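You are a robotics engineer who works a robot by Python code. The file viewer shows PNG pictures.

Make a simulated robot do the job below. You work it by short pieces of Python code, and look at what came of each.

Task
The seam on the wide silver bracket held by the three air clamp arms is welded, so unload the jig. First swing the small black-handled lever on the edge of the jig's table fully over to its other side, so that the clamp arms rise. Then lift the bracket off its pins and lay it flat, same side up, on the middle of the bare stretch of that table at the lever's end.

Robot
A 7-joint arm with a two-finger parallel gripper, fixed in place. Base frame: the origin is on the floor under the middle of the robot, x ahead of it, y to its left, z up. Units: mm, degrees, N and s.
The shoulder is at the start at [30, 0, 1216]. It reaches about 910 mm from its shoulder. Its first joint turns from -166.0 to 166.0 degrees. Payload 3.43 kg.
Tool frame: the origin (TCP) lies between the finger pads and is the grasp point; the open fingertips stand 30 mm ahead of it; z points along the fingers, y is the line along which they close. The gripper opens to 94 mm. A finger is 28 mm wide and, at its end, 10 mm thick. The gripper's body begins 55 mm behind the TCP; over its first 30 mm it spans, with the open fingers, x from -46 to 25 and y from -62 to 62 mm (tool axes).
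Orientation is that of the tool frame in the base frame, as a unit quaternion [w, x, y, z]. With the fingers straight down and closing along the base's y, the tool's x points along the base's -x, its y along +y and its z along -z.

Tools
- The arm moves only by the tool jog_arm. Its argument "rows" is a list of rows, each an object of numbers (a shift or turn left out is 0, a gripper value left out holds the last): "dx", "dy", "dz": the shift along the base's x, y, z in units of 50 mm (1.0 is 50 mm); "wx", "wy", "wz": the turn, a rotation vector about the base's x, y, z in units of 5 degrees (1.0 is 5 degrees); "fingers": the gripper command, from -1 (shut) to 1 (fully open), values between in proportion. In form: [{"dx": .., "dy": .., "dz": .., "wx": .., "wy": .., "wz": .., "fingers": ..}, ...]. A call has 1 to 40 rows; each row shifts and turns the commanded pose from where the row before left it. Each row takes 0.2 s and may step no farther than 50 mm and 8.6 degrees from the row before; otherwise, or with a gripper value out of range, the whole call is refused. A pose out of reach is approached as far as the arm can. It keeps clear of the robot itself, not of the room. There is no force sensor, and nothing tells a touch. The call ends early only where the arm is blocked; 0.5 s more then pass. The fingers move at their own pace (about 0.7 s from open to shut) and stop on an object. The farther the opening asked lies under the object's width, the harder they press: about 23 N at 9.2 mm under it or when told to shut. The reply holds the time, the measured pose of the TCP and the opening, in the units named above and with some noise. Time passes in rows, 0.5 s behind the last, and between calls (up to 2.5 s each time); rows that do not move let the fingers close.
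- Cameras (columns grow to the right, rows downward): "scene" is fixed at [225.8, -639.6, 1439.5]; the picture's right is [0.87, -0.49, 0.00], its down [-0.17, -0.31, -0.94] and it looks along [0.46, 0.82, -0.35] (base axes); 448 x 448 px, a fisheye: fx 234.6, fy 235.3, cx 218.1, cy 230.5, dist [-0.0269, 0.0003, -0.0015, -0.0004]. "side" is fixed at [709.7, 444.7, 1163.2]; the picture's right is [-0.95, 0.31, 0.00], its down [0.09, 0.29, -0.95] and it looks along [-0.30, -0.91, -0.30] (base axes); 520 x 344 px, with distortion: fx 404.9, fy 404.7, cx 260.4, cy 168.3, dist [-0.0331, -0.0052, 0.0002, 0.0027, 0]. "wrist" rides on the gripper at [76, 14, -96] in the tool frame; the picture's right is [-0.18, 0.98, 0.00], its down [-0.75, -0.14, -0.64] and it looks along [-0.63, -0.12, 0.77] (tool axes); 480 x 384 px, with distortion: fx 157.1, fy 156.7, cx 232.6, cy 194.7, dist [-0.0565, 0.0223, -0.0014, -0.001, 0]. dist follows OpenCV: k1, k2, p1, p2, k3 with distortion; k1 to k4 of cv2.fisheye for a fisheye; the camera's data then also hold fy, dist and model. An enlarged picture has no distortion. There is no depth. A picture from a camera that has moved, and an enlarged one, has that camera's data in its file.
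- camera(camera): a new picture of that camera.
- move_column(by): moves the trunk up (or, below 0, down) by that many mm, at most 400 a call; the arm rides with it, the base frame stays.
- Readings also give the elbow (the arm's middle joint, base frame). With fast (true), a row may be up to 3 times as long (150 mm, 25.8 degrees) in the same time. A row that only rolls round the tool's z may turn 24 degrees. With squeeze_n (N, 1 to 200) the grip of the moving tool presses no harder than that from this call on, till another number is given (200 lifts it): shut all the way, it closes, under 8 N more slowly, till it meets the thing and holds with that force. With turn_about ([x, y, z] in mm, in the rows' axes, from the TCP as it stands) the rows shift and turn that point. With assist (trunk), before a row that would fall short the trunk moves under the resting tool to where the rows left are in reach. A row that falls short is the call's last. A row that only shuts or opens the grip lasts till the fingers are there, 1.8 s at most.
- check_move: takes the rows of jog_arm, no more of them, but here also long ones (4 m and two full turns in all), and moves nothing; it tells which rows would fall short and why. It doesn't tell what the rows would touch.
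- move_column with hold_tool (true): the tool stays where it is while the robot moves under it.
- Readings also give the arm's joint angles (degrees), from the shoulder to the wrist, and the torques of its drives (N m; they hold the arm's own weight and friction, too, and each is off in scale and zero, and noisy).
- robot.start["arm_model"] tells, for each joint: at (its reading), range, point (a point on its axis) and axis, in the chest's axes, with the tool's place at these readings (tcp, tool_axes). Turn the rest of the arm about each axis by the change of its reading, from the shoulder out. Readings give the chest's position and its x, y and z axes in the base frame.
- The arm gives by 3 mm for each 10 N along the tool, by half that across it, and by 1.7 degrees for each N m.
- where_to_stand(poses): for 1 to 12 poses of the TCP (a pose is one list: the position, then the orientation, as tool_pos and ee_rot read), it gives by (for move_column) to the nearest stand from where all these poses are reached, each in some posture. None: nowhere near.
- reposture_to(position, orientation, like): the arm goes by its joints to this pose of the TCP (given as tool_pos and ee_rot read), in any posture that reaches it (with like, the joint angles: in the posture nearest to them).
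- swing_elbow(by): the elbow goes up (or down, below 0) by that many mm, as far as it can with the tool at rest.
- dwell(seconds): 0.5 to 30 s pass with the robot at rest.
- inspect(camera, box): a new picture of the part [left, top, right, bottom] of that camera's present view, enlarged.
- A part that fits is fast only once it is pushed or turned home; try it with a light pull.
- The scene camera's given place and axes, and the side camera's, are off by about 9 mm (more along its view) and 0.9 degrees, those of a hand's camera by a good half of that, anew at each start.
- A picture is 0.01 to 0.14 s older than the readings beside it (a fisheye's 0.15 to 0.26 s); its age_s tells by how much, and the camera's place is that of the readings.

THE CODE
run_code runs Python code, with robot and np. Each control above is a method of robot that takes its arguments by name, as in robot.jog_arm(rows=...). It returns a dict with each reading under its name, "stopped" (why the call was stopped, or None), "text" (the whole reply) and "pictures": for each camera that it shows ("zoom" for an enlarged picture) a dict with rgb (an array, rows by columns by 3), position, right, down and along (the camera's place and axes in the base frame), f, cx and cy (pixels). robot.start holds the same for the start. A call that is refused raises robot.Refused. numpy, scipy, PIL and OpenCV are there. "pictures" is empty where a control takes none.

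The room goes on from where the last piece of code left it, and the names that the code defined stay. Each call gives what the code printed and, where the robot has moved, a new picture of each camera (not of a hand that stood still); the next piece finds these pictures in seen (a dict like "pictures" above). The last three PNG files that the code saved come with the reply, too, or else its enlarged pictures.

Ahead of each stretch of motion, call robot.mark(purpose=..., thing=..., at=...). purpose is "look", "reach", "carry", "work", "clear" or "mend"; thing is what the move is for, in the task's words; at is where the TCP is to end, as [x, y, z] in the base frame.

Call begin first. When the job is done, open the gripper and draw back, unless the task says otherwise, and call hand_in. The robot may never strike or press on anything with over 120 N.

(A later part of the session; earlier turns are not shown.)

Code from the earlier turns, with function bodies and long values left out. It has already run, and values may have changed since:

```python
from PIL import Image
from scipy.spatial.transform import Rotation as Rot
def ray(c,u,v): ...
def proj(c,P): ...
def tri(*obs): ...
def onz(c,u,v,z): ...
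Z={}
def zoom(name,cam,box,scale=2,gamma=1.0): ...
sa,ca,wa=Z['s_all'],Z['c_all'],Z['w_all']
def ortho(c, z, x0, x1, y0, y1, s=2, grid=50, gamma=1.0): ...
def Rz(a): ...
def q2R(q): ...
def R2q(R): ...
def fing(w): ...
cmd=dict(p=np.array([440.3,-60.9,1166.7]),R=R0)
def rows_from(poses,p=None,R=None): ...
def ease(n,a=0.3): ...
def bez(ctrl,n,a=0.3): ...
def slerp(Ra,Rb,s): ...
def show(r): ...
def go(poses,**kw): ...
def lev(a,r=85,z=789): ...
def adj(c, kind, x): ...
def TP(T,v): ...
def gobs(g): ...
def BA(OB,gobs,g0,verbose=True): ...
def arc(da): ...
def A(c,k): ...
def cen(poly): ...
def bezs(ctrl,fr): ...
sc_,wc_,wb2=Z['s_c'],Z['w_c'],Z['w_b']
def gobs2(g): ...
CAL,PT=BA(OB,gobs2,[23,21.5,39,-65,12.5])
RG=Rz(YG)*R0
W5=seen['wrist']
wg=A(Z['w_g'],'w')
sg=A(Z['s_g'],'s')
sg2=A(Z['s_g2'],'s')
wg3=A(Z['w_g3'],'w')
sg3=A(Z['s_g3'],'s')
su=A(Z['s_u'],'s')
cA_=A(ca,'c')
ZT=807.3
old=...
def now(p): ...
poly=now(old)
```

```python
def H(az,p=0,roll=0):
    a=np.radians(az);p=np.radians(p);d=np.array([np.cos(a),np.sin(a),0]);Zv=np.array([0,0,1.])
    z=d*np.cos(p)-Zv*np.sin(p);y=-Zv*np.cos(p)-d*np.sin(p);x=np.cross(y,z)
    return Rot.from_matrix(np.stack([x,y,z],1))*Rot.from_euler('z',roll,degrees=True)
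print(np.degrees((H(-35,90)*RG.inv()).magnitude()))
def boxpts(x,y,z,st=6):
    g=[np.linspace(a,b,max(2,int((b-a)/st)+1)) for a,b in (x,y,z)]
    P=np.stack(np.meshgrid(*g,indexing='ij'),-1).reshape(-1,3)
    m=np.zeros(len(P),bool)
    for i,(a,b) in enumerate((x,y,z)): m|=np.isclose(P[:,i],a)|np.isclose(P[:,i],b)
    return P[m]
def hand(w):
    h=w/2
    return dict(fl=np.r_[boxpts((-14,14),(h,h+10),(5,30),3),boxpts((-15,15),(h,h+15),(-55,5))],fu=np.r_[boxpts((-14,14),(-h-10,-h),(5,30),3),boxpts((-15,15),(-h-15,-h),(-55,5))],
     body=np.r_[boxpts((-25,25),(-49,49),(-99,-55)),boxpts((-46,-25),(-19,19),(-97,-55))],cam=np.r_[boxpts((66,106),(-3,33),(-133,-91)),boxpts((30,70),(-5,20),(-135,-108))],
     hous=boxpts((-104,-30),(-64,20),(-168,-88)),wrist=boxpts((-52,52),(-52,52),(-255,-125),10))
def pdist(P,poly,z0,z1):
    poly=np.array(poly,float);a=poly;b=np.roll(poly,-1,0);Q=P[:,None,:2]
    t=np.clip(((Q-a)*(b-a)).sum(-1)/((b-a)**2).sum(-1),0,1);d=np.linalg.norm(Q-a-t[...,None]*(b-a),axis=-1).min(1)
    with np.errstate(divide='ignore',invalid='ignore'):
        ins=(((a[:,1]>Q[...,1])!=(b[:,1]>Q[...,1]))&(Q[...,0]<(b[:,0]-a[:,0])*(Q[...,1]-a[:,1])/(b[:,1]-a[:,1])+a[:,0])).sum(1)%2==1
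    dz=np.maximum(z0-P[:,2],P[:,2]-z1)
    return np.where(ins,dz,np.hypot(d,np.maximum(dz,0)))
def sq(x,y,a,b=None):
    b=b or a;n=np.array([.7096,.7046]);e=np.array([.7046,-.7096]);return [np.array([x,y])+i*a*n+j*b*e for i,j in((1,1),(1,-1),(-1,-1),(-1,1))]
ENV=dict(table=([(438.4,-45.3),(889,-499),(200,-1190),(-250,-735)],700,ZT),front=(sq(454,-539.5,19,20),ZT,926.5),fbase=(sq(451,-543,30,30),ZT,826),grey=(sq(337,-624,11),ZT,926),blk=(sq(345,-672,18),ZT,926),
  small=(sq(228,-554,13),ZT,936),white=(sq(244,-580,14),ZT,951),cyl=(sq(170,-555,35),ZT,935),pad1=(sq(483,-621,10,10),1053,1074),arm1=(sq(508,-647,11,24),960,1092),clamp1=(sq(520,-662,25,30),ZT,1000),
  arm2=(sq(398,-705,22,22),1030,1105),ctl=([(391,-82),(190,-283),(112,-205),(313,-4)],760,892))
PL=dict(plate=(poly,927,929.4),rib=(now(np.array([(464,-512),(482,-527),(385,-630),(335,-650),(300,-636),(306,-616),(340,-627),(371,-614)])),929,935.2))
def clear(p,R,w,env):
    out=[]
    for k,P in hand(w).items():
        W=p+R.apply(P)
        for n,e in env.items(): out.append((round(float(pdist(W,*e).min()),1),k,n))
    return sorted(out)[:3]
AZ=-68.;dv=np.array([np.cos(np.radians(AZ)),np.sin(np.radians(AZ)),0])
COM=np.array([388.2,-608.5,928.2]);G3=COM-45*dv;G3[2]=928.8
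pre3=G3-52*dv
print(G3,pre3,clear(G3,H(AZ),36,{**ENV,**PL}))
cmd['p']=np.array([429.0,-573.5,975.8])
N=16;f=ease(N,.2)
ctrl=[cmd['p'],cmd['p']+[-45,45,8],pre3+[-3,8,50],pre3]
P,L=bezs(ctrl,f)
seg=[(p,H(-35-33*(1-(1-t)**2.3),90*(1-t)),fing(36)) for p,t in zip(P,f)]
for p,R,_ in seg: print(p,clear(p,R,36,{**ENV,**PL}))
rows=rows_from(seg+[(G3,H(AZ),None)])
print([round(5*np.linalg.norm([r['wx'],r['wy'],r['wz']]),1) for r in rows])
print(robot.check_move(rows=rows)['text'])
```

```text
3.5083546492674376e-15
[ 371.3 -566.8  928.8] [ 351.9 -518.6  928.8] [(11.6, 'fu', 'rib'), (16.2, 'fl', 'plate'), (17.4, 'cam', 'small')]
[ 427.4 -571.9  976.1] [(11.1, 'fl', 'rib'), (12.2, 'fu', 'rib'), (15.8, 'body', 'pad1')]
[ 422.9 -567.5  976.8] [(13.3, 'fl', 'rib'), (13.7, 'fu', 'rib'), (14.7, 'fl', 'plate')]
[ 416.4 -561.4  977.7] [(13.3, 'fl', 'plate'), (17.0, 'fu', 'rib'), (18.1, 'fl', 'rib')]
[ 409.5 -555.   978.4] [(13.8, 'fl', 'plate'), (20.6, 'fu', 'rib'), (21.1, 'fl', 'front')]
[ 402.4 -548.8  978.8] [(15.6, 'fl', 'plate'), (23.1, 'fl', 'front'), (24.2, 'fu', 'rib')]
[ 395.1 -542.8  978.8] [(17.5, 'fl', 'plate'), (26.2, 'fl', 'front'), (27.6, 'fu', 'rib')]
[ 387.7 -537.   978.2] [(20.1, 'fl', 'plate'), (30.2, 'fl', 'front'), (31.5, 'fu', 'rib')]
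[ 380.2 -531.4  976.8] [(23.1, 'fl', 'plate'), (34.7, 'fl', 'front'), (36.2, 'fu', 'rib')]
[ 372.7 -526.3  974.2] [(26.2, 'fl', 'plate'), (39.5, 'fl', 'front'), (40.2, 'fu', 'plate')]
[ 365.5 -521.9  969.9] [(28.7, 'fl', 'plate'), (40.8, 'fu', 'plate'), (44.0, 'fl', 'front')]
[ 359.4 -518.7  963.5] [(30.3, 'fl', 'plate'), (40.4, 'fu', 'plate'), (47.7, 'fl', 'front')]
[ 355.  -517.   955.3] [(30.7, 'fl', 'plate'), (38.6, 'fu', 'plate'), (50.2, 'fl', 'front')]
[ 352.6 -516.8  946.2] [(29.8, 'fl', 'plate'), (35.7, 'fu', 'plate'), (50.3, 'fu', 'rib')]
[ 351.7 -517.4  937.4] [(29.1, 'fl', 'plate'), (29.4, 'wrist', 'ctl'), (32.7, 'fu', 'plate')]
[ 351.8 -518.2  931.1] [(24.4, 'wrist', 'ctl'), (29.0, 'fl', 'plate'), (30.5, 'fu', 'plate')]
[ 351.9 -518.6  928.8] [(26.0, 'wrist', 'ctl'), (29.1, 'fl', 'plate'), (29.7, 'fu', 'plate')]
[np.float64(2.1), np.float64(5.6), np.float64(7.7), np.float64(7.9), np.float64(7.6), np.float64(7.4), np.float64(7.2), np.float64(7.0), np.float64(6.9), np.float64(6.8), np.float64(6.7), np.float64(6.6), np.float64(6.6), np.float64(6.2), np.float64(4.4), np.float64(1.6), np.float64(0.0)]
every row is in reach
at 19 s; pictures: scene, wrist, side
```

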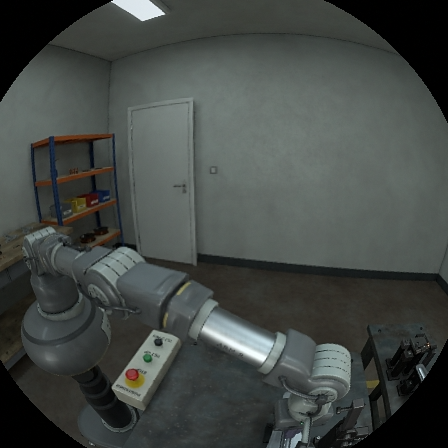

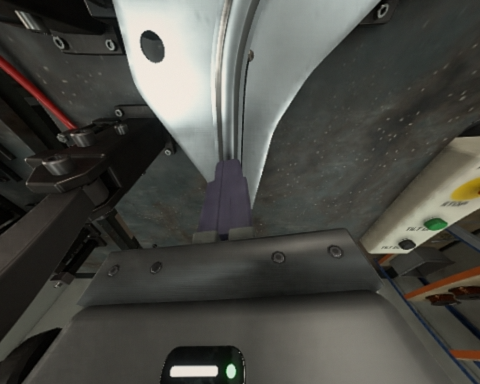

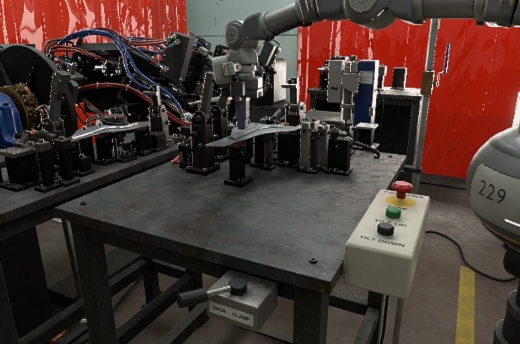

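```python
C0=np.array([438.4,-45.3]);nv=np.array([.7096,.7046]);ev=np.array([.7046,-.7096])
def ne(P): P=np.atleast_2d(P)[:,:2]-C0;return np.stack([P@nv,P@ev],1)
def xy(n,e): return C0+n*nv+e*ev
loc=H(AZ).inv().apply(np.c_[poly,np.full(len(poly),G3[2])]-G3)  # outline in tool frame
print(loc)
for D in (50,60,70,80):
    az=AZ+D;Rp=H(az);d=np.array([np.cos(np.radians(az)),np.sin(np.radians(az)),0])
    tcp=np.r_[xy(-152,335),ZT]-45*d
    q=ne(tcp+Rp.apply(loc));print(D,q.min(0),q.max(0),'plate-front base',pdist(tcp+Rp.apply(loc)+[0,0,3],*ENV['fbase']).min())
    al=22;far=loc[:,2].max();hp=tcp+far*d
    t2=hp-far*H(az,al).apply([0,0,1])+[0,0,1]
    print('   ',t2,clear(t2,H(az,al),3,ENV),clear(t2-50*d+[0,0,10],H(az,40),30,{k:v for k,v in ENV.items() if k!='table'}))
    ex=[(G3,H(AZ),None),(G3+[0,0,35],H(AZ),None),(t2+[0,0,110],H(az),None),(t2,H(az,al),None),(t2-50*d,H(az,42),None),(t2-100*d+[0,0,150],H(az,42),None)]
    print('   ',robot.check_move(rows=rows_from(seg+ex))['text'])
```

```text
[[-157.1    0.   -36.7]
 [-186.8    0.    -3.1]
 [ -84.1    0.    37.5]
 [ -23.2    0.   111.7]
 [ -14.     0.   119.6]
 [  28.9    0.   133.8]
 [  71.7    0.   140.4]
 [  86.2    0.   117.1]
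 [  87.     0.    92.6]
 [ 128.3    0.    24.9]
 [ 131.4    0.    -4.1]
 [  97.7    0.   -15. ]
 [  39.9    0.     3.1]
 [  -4.     0.     5.8]]
50 [-291.3  190.5] [ -7.9 452.7] plate-front base 20.436849494427467
    [ 533.5 -379.4  860.9] [(28.8, 'body', 'table'), (31.7, 'fl', 'table'), (43.8, 'fu', 'table')] [(94.1, 'cam', 'front'), (101.9, 'wrist', 'ctl'), (117.5, 'hous', 'ctl')]
    every row is in reach
60 [-286.3  174.9] [-32.3 454.4] plate-front base 25.394123328040894
    [ 532.1 -385.3  860.9] [(28.8, 'body', 'table'), (31.7, 'fl', 'table'), (38.0, 'cam', 'front')] [(64.3, 'cam', 'front'), (106.9, 'cam', 'fbase'), (112.0, 'body', 'front')]
    every row is in reach
70 [-277.3  164.2] [-60.4 452.4] plate-front base 34.947159600885115
    [ 531.8 -391.3  860.9] [(11.8, 'cam', 'front'), (28.8, 'body', 'table'), (31.7, 'fl', 'table')] [(33.0, 'cam', 'front'), (87.2, 'cam', 'fbase'), (92.0, 'wrist', 'front')]
    every row is in reach
80 [-264.5  152. ] [-81.7 447. ] plate-front base 54.333716704127966
    [ 532.6 -397.3  860.9] [(-59.3, 'cam', 'front'), (28.8, 'body', 'table'), (31.7, 'fl', 'table')] [(2.4, 'cam', 'front'), (65.6, 'wrist', 'front'), (70.6, 'body', 'front')]
    every row is in reach
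at 19 s; pictures: scene, wrist, side
```

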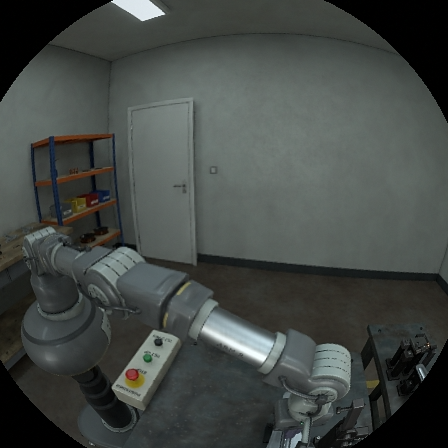

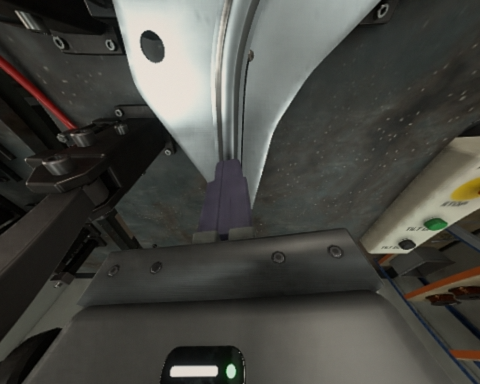

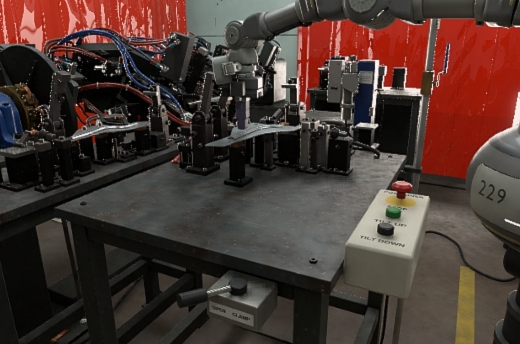

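```python
pre3=G3-42*dv
ctrl=[cmd['p'],cmd['p']+[-45,45,8],pre3+[-5,12,50],pre3]
P,L=bezs(ctrl,f)
seg=[(p,H(-35-33*(1-(1-t)**2.3),90*(1-t)),fing(36)) for p,t in zip(P,f)]
print(min(clear(p,R,36,{**ENV,**PL})[0] for p,R,_ in seg))
robot.mark(purpose='mend',thing='wide silver bracket',at=[float(x) for x in G3])
r=go(seg)
T6=(np.array(r['tool_pos']),q2R(r['ee_rot']));W6=seen['wrist']
zoom('w_p','wrist',[130,60,340,228],2,.7)
zoom('s_p','side',[215,85,375,191],2,.7)
zoom('c_p','scene',[190,370,310,448],2,.8)
```

```text
(11.1, 'fl', 'rib')
t 22.1 stopped None pos [355.0, -527.6, 929.0] err [-0.6  0.2  0.2] roterr [0.1 0.2 0.2] w 35.8
  q [44.1, 77.5, -10.7, 100.3, 21.2, -83.8, -81.3] tau [-1.19, -21.4, -3.16, -1.44, 0.03, -1.49, -0.06] elbow [287.3, -259.4, 1261.4]
at 22 s; pictures: scene, wrist, side, w_p.png, s_p.png, c_p.png
```

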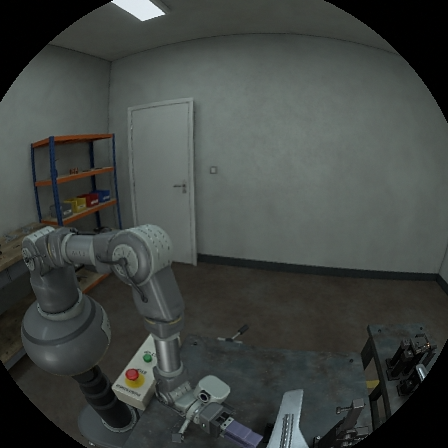

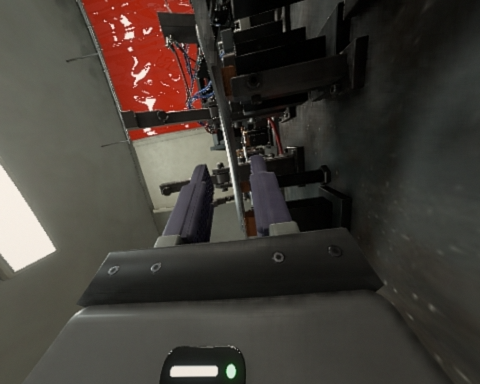

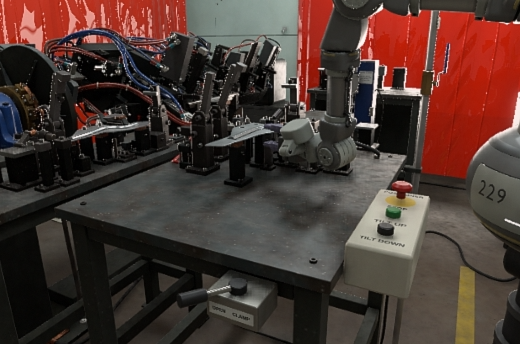

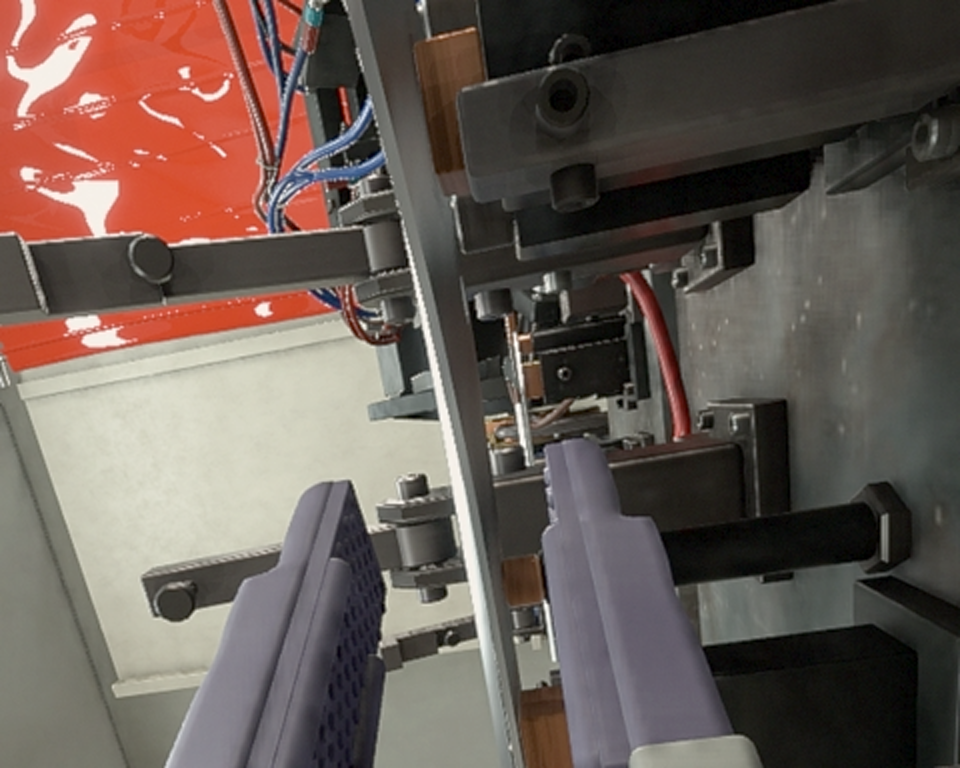

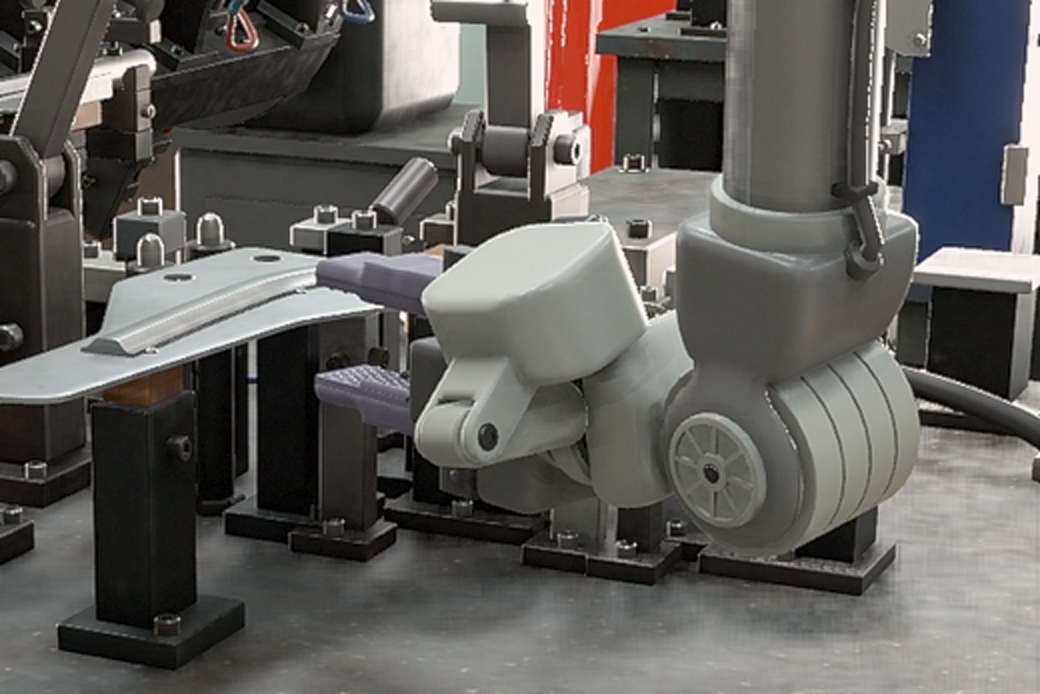

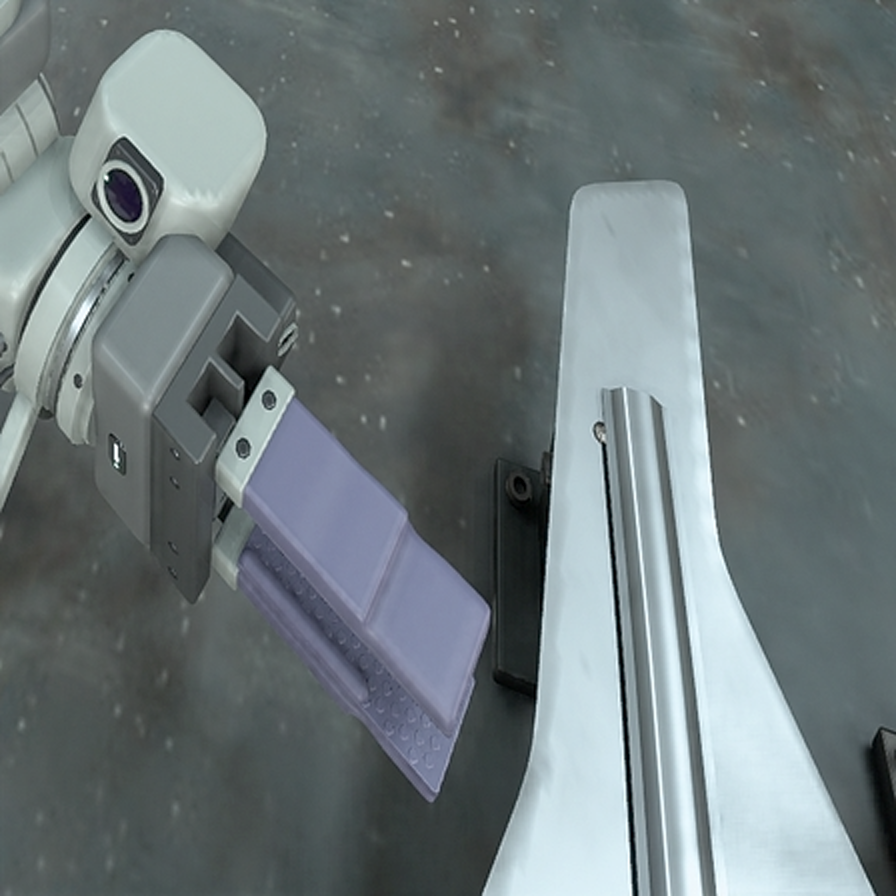

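```python
wp=A(Z['w_p'],'w');cp=A(Z['c_p'],'c');sp=A(Z['s_p'],'s')
print('round base',onz(wp,873,533,ZT+7),tri((wp,873,533),(su,346,328)))
print('round top',onz(wp,503,582,927))
print('grey top',onz(wp,464,140,915))
print('weld1',tri((cp,599,432),(sp,152,350)))
for uv in [(536,745),(524,790),(484,893),(546,560)]: print('edge',onz(cp,*uv,929.4))
for uv in [(603,450),(633,890)]: print('seam',onz(cp,*uv,929.6))
Q=np.c_[poly[-3:],np.full(3,928.2)];print(proj(wp,np.r_[Q,[[400,-553,928.2]]]))
print('tips',proj(wp,[TP(T6,[14,y,30]) for y in(-19.4,19.4)]),proj(sp,[TP(T6,[-14,y,30]) for y in(-19.4,19.4)]))
Image.fromarray(ortho(cp,929.4,330,450,-620,-510,s=7,grid=10)).save('o1.png')
```

```text
round base [ 446.6 -587.6  814.3] (array([ 411.1, -569.2,  845.1]), array([12.2, 12.2]))
round top [ 436.6 -583.5  927. ]
grey top [ 282.9 -531.1  915. ]
weld1 (array([ 451.6, -532.7,  929.8]), array([0.3, 0.3]))
edge [ 380.2 -569.8  929.4]
edge [ 371.2 -573.7  929.4]
edge [ 349.1 -580.2  929.4]
edge [ 411.2 -545.   929.4]
seam [ 448.8 -536.5  929.6]
seam [ 385.2 -600.4  929.6]
[[ 298.  -205.2]
 [ 424.9  299.4]
 [ 469.1  499.6]
 [ 490.1  615. ]]
tips [[347.9 482.7]
 [550.3 448.5]] [[312.9 283.7]
 [313.2 376.8]]
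at 22 s; pictures: o1.png
```

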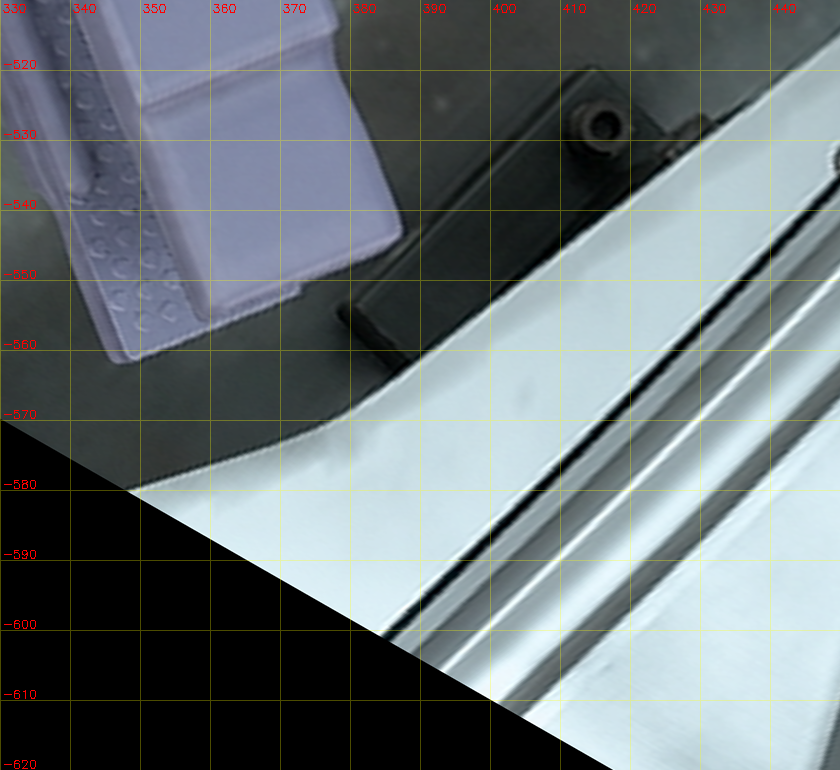

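```python
G3=G3-1.2*dv;G3[2]=928.6
cmd['p']=cmd['p']+np.array([-0.4,0.2,0.1])
pa=cmd['p'].copy()
robot.mark(purpose='mend',thing='wide silver bracket',at=[float(x) for x in G3])
r=go([(pa+(G3-pa)*t,H(AZ),fing(w_)) for t,w_ in zip(ease(4,.4),(30,24,20,18))]+[(G3,H(AZ),-1)])
T7=(np.array(r['tool_pos']),q2R(r['ee_rot']));tau7=r['joint torques']
zoom('w_q','wrist',[130,60,340,228],2,.7)
zoom('s_q','side',[200,100,310,173],2,.7)
zoom('c_q','scene',[235,380,325,448],2,.9)
```

```text
t 23.9 stopped None pos [372.9, -565.2, 929.0] err [2.  0.5 0.4] roterr [-0.1 -0.   0. ] w 2.9
  q [45.9, 80.0, -10.9, 91.0, 20.2, -77.7, -83.1] tau [-0.76, -23.21, -2.98, -2.36, -0.06, -1.61, -0.11] elbow [276.5, -265.8, 1246.2]
at 24 s; pictures: scene, wrist, side, w_q.png, s_q.png, c_q.png
```

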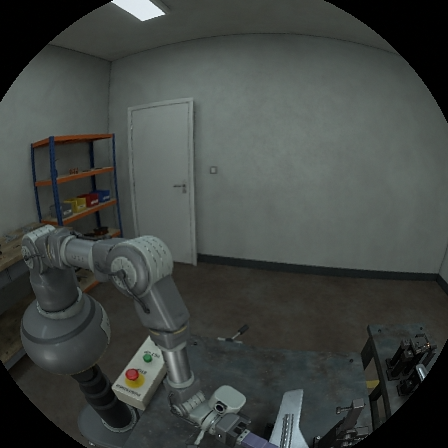

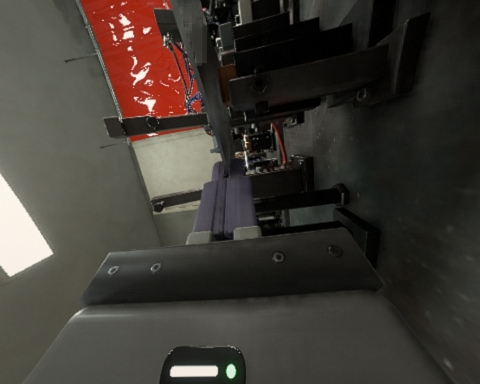

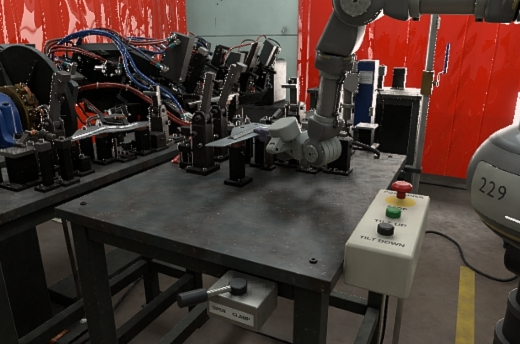

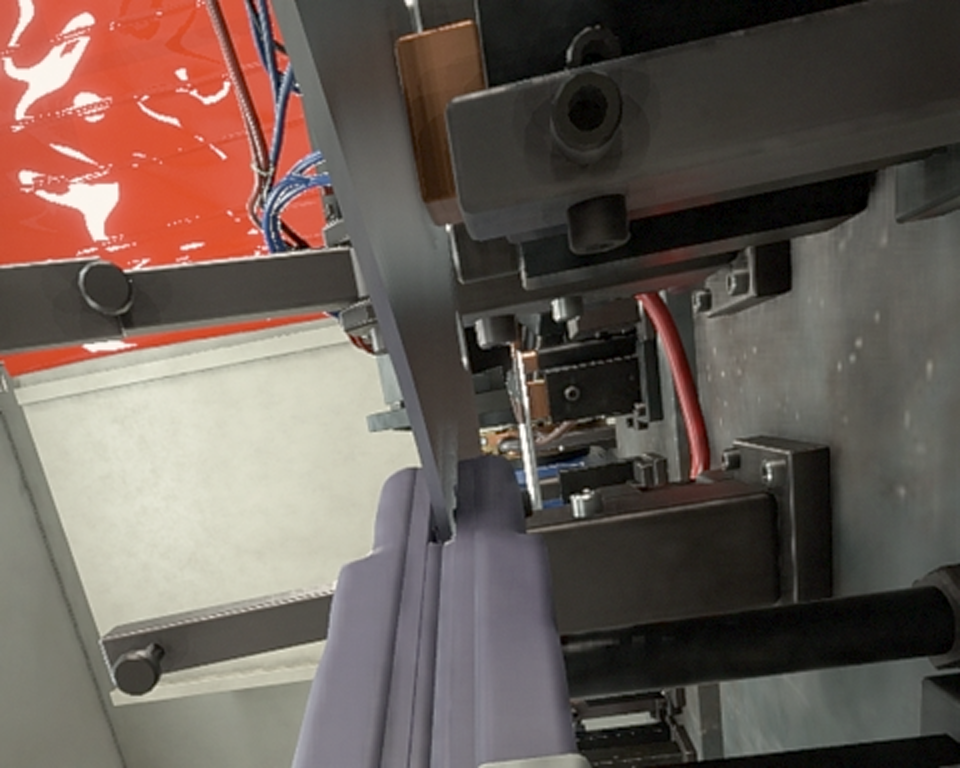

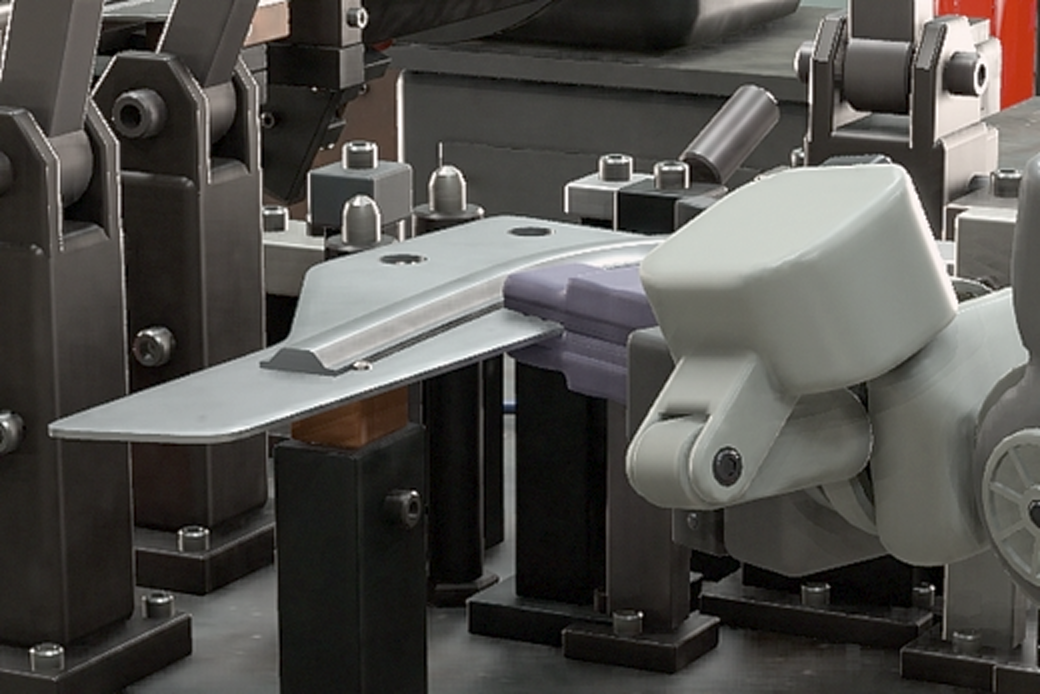

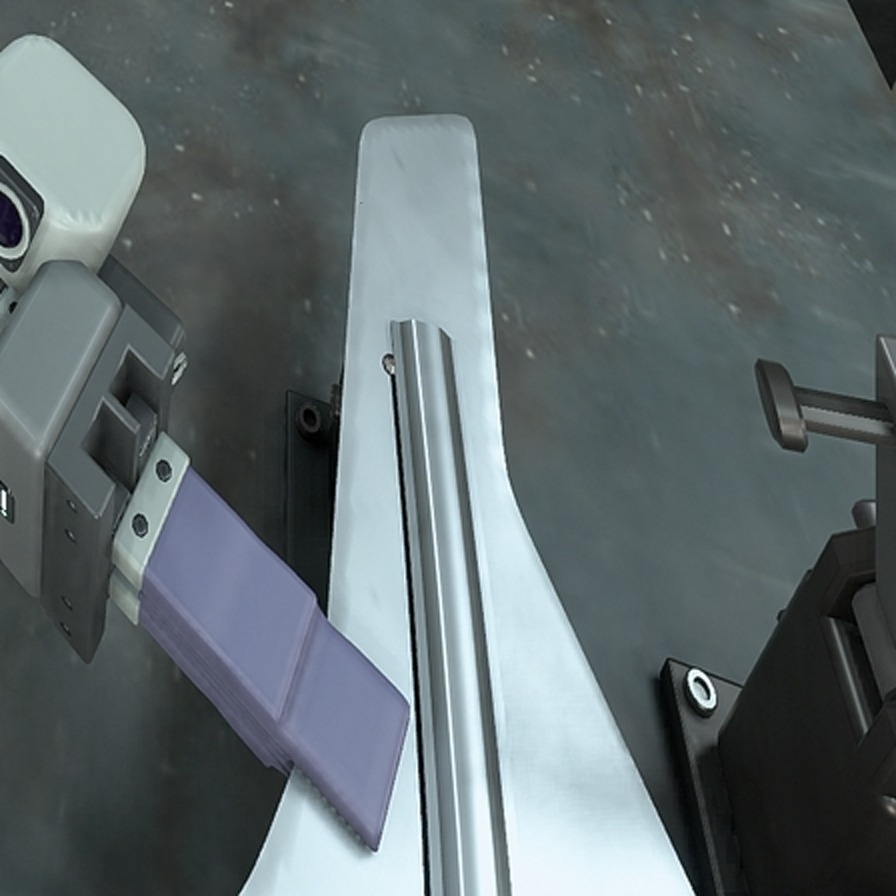

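```python
robot.mark(purpose='carry',thing='wide silver bracket',at=[532.,-385.,861.])
r=go([(G3+[0,0,38*t],H(AZ),-1) for t in ease(6,.4)])
T8=(np.array(r['tool_pos']),q2R(r['ee_rot']))
zoom('w_r','wrist',[130,60,340,228],2,.7)
zoom('s_r','side',[200,85,310,158],2,.7)
zoom('c_r','scene',[245,370,335,448],2,.9)
```

```text
t 25.6 stopped None pos [371.8, -565.9, 967.6] err [ 0.9 -0.2  1. ] roterr [0.1 0.3 0.1] w 2.9
  q [45.0, 74.2, -12.0, 95.9, 19.7, -76.5, -82.8] tau [-1.09, -25.22, -4.03, -4.08, 0.18, -2.83, -0.05] elbow [279.8, -261.9, 1285.3]
at 26 s; pictures: scene, wrist, side, w_r.png, s_r.png, c_r.png
```

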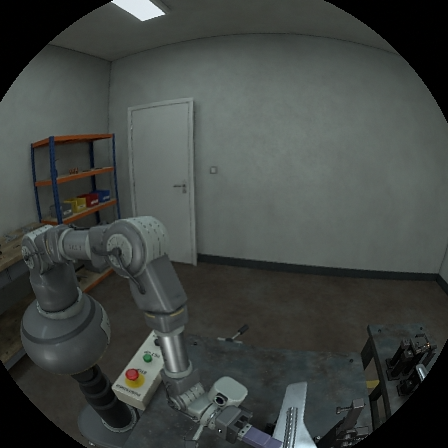

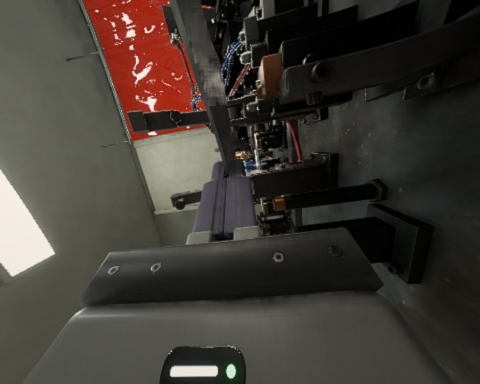

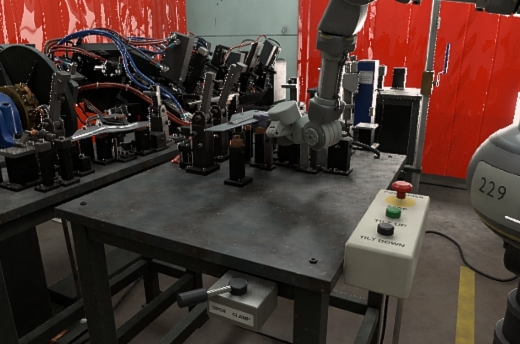

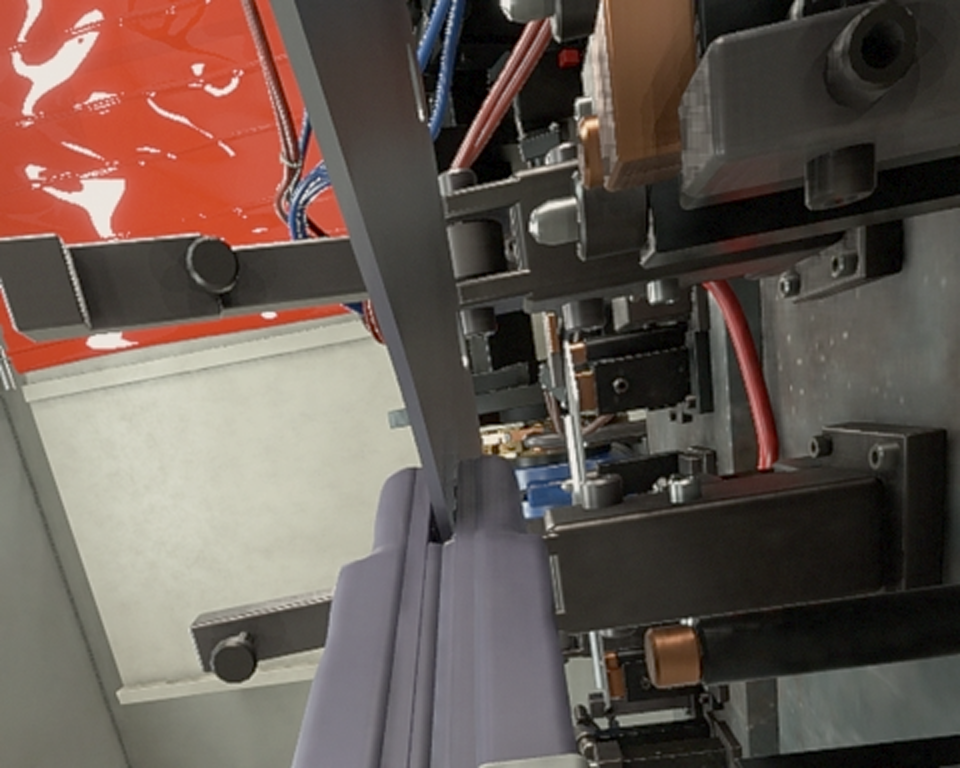

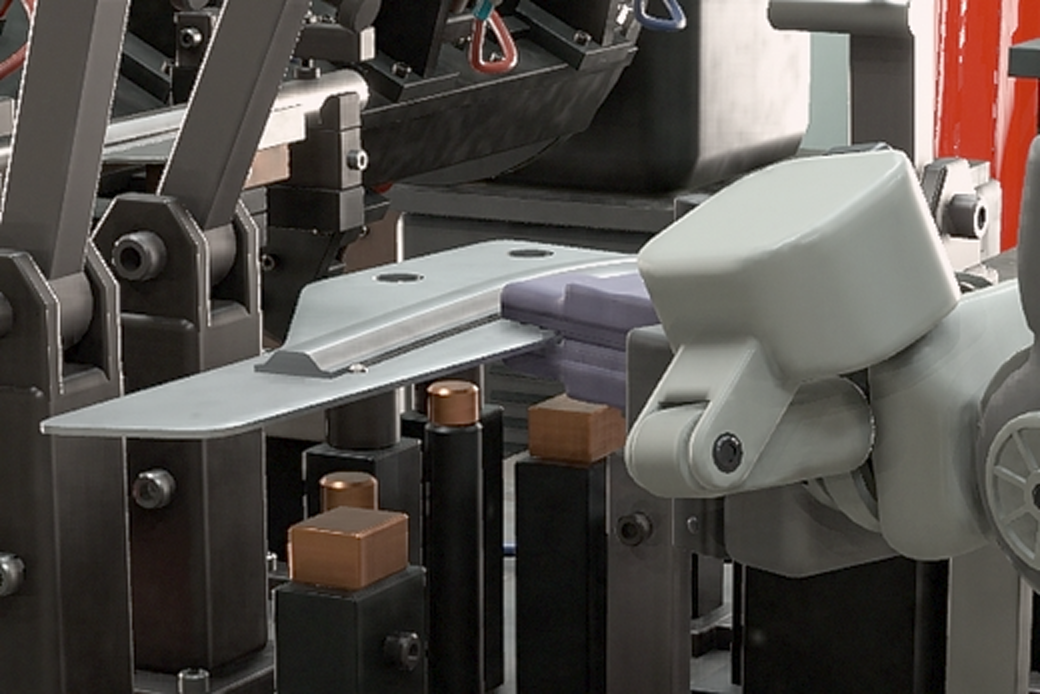

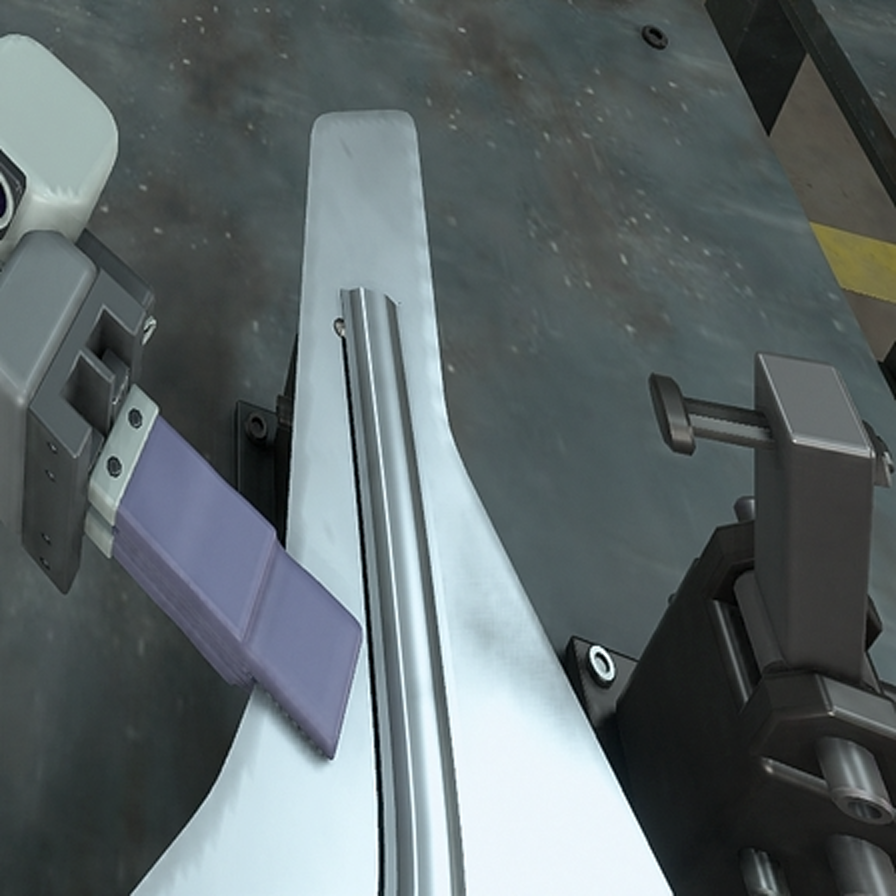

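```python
# plate outline in the tool frame (underside), from the pose at the pinch
loc=T7[1].inv().apply(np.c_[poly,np.full(len(poly),927.)]-T7[0]);loc[:,1]=1.4
dense=np.concatenate([np.linspace(a,b,12,endpoint=False) for a,b in zip(loc,np.roll(loc,-1,0))])
hA,hB=loc[4],loc[6];hd=(hB-hA)/np.linalg.norm(hB-hA);print(hA,hB,loc[5])
ENV['round']=(sq(446,-588,9),ZT,927);ENV['clamp2']=(sq(440,-745,30,30),ZT,1000);ENV['pins']=(sq(370,-755,45,20),ZT,946)
AZ2=-7.;Rflat=H(AZ2);d2=Rflat.apply([0,0,1])
comloc=np.array([0.5,1.4,46.])
tflat=np.r_[xy(-152,330),ZT]-Rflat.apply(comloc)
hw_=Rflat.apply(hd);hp=tflat+Rflat.apply(hA)
def tilt(al):
    Rt=Rot.from_rotvec(hw_*np.radians(al));p=hp+Rt.apply(tflat-hp)
    if p[2]<ZT: Rt=Rt.inv();p=hp+Rt.apply(tflat-hp)
    return p,Rt*Rflat
AL=20
pS,RS=tilt(AL);pS=pS+[0,0,1.5]
print('set',pS,RS.apply([0,0,1])*100,clear(pS,RS,3,ENV),(pS+RS.apply(loc))[:,2]-ZT)
q=ne(tflat+Rflat.apply(loc));print(q.min(0),q.max(0))
def pclear(p,R,env):
    W=p+R.apply(dense);return sorted((round(float(pdist(W,*e).min()),1),n) for n,e in env.items())[:2]
p0=cmd['p'].copy();N=24;f=ease(N,.25)
ctrl=[p0,p0+[20,85,25],[520,-385,1010],[pS[0]+2,pS[1]+6,960],pS]
P,L=bezs(ctrl,f);print(L)
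sm=lambda t:(lambda u:u*u*(3-2*u))(np.clip(t,0,1))
seg=[]
for p,t in zip(P,f):
    R=Rz((AZ2-AZ)*sm((t-.1)/.68))*H(AZ)
    R=R*slerp(Rot.identity(),Rflat.inv()*RS,sm((t-.55)/.4))
    seg.append((p,R,-1));print(p,clear(p,R,3,ENV)[:2],pclear(p,R,ENV))
rows=rows_from(seg)
print([round(float(5*np.linalg.norm([r['wx'],r['wy'],r['wz']])),1) for r in rows])
print(robot.check_move(rows=rows)['text'])
```

```text
[-12.    1.4 120.5] [ 73.7   1.4 141.3] [ 31.    1.4 134.7]
set [ 525.1 -379.6  851.1] [ 93.4 -12.9 -33.2] [(14.0, 'body', 'table'), (21.9, 'fl', 'table'), (32.3, 'wrist', 'table')] [41.9 28.3 23.1  3.4  1.5  0.2  1.5 10.4 18.6 44.5 54.4 55.2 44.6 40.1]
[-286.9  169.5] [-36.3 450.2]
345.35532710250044
[ 371.4 -563.5  967.2] [(20.0, 'cam', 'small'), (39.5, 'cam', 'cyl')] [(17.8, 'white'), (20.5, 'pins')]
[ 373.2 -557.3  969. ] [(26.3, 'cam', 'small'), (45.1, 'cam', 'cyl')] [(17.8, 'white'), (23.6, 'pins')]
[ 376.8 -547.6  971.7] [(36.7, 'cam', 'small'), (45.1, 'fl', 'front')] [(19.4, 'white'), (29.1, 'pins')]
[ 382.5 -535.3  975. ] [(42.8, 'fl', 'front'), (50.4, 'cam', 'small')] [(22.6, 'white'), (36.3, 'pins')]
[ 390.3 -521.5  978.3] [(42.3, 'fl', 'front'), (54.8, 'fu', 'front')] [(26.8, 'white'), (36.0, 'arm1')]
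[ 399.6 -507.1  981.4] [(44.2, 'fl', 'front'), (57.0, 'fu', 'front')] [(34.1, 'arm1'), (36.2, 'white')]
[ 409.9 -493.1  984. ] [(47.3, 'fl', 'front'), (59.8, 'wrist', 'ctl')] [(33.7, 'arm1'), (46.1, 'clamp1')]
[ 420.8 -479.4  985.8] [(50.2, 'fl', 'front'), (59.2, 'wrist', 'ctl')] [(29.5, 'arm1'), (42.6, 'clamp1')]
[ 432.2 -466.2  987. ] [(52.4, 'fl', 'front'), (60.4, 'wrist', 'ctl')] [(22.5, 'arm1'), (35.6, 'clamp1')]
[ 444.1 -453.2  987.2] [(56.7, 'fl', 'front'), (61.3, 'wrist', 'ctl')] [(18.7, 'arm1'), (27.7, 'clamp1')]
[ 456.3 -440.6  986.4] [(58.1, 'wrist', 'ctl'), (67.0, 'fl', 'front')] [(40.1, 'clamp1'), (40.5, 'arm1')]
[ 468.6 -428.3  984.2] [(56.8, 'wrist', 'ctl'), (80.5, 'fl', 'front')] [(56.3, 'front'), (59.8, 'round')]
[ 481.  -416.6  980.1] [(57.0, 'wrist', 'ctl'), (91.7, 'fl', 'front')] [(52.2, 'front'), (59.6, 'round')]
[ 492.9 -405.5  973.5] [(60.2, 'wrist', 'ctl'), (80.6, 'cam', 'front')] [(45.7, 'front'), (62.9, 'round')]
[ 503.8 -395.8  963.7] [(65.7, 'wrist', 'ctl'), (68.5, 'cam', 'front')] [(38.0, 'front'), (67.3, 'round')]
[ 512.6 -388.2  950.7] [(59.4, 'cam', 'front'), (71.1, 'wrist', 'ctl')] [(33.1, 'front'), (74.8, 'round')]
[ 518.8 -383.   935.1] [(53.8, 'cam', 'front'), (74.6, 'wrist', 'ctl')] [(33.1, 'front'), (81.3, 'round')]
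[ 522.5 -380.1  918.2] [(51.3, 'cam', 'front'), (74.9, 'body', 'table')] [(35.6, 'front'), (79.6, 'table')]
[ 524.4 -378.7  900.9] [(48.8, 'cam', 'front'), (60.9, 'body', 'table')] [(38.3, 'front'), (55.8, 'table')]
[ 525.2 -378.4  884.7] [(46.8, 'body', 'table'), (46.9, 'cam', 'front')] [(35.4, 'table'), (39.3, 'front')]
[ 525.3 -378.7  870.8] [(33.7, 'body', 'table'), (41.6, 'fl', 'table')] [(20.0, 'table'), (39.3, 'front')]
[ 525.3 -379.1  860.1] [(23.0, 'body', 'table'), (30.9, 'fl', 'table')] [(9.2, 'table'), (39.0, 'front')]
[ 525.2 -379.4  853.4] [(16.3, 'body', 'table'), (24.2, 'fl', 'table')] [(2.5, 'table'), (38.7, 'front')]
[ 525.1 -379.6  851.1] [(14.0, 'body', 'table'), (21.9, 'fl', 'table')] [(0.2, 'table'), (38.6, 'front')]
[0.0, 0.0, 0.0, 0.0, 0.7, 2.5, 4.0, 5.1, 6.0, 6.6, 6.8, 6.8, 6.4, 5.8, 5.3, 4.8, 4.2, 3.7, 3.2, 2.0, 0.8, 0.0, 0.0, 0.0]
every row is in reach
at 26 s; pictures: scene, wrist, side
```

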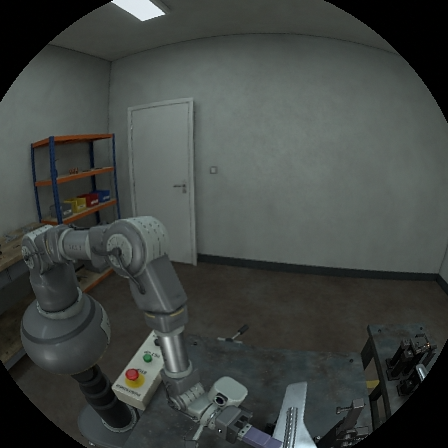

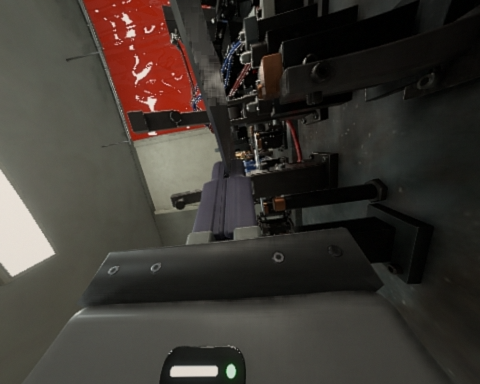

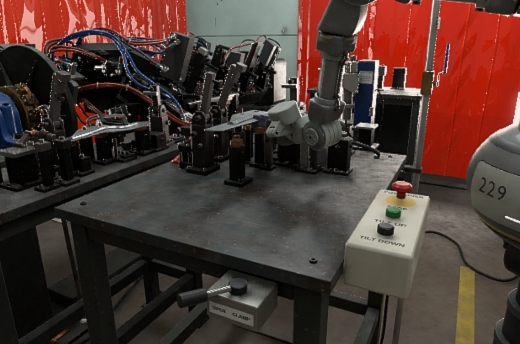

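```python
pS=pS+[0,0,1.3]
ctrl=[p0,p0+[10,105,30],[515,-378,1010],[pS[0]+2,pS[1]+6,960],pS]
P,L=bezs(ctrl,f)
seg=[]
for p,t in zip(P,f):
    R=Rz((AZ2-AZ)*sm((t-.18)/.62))*H(AZ)
    R=R*slerp(Rot.identity(),Rflat.inv()*RS,sm((t-.55)/.4))
    seg.append((p,R,-1))
E2={k:v for k,v in ENV.items() if k!='table'}
print([pclear(p,R,E2)[0] for p,R,_ in seg]);mh=min(clear(p,R,3,E2)[0] for p,R,_ in seg);print(mh)
rows=rows_from(seg);mr=max(5*np.linalg.norm([r['wx'],r['wy'],r['wz']]) for r in rows);print(mr)
ck=robot.check_move(rows=rows)['text'];print(ck)
if mh[0]>15 and mr<8.5 and 'every row' in ck and min(pclear(p,R,E2)[0][0] for p,R,_ in seg)>15:
    robot.mark(purpose='carry',thing='wide silver bracket',at=[float(x) for x in pS])
    r=go(seg)
    T9=(np.array(r['tool_pos']),q2R(r['ee_rot']))
    zoom('w_s','wrist',[130,60,340,228],2,.7)
    zoom('s_s','side',[150,140,320,252],2,.7)
    zoom('c_s','scene',[215,325,335,435],2,.9)
```

```text
[(17.7, 'white'), (17.5, 'white'), (19.5, 'white'), (22.9, 'white'), (26.8, 'white'), (34.6, 'white'), (46.5, 'white'), (47.0, 'arm1'), (42.9, 'arm1'), (35.6, 'arm1'), (37.2, 'arm1'), (58.5, 'front'), (54.5, 'front'), (48.0, 'front'), (40.1, 'front'), (33.8, 'front'), (33.2, 'front'), (35.7, 'front'), (38.3, 'front'), (39.3, 'front'), (39.4, 'front'), (39.0, 'front'), (38.7, 'front'), (38.6, 'front')]
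(20.0, 'cam', 'small')
7.470714020659309
every row is in reach
t 30.8 stopped None pos [526.2, -379.4, 851.6] err [ 1.1  0.2 -0.8] roterr [-0.3 -0.   0. ] w 2.9
  q [30.0, 84.6, -24.3, 88.7, -30.6, -75.6, -69.4] tau [-0.91, -24.47, -4.09, -2.44, 0.65, -2.26, 0.0] elbow [339.2, -197.3, 1221.3]
at 31 s; pictures: scene, wrist, side, w_s.png, s_s.png, c_s.png
```

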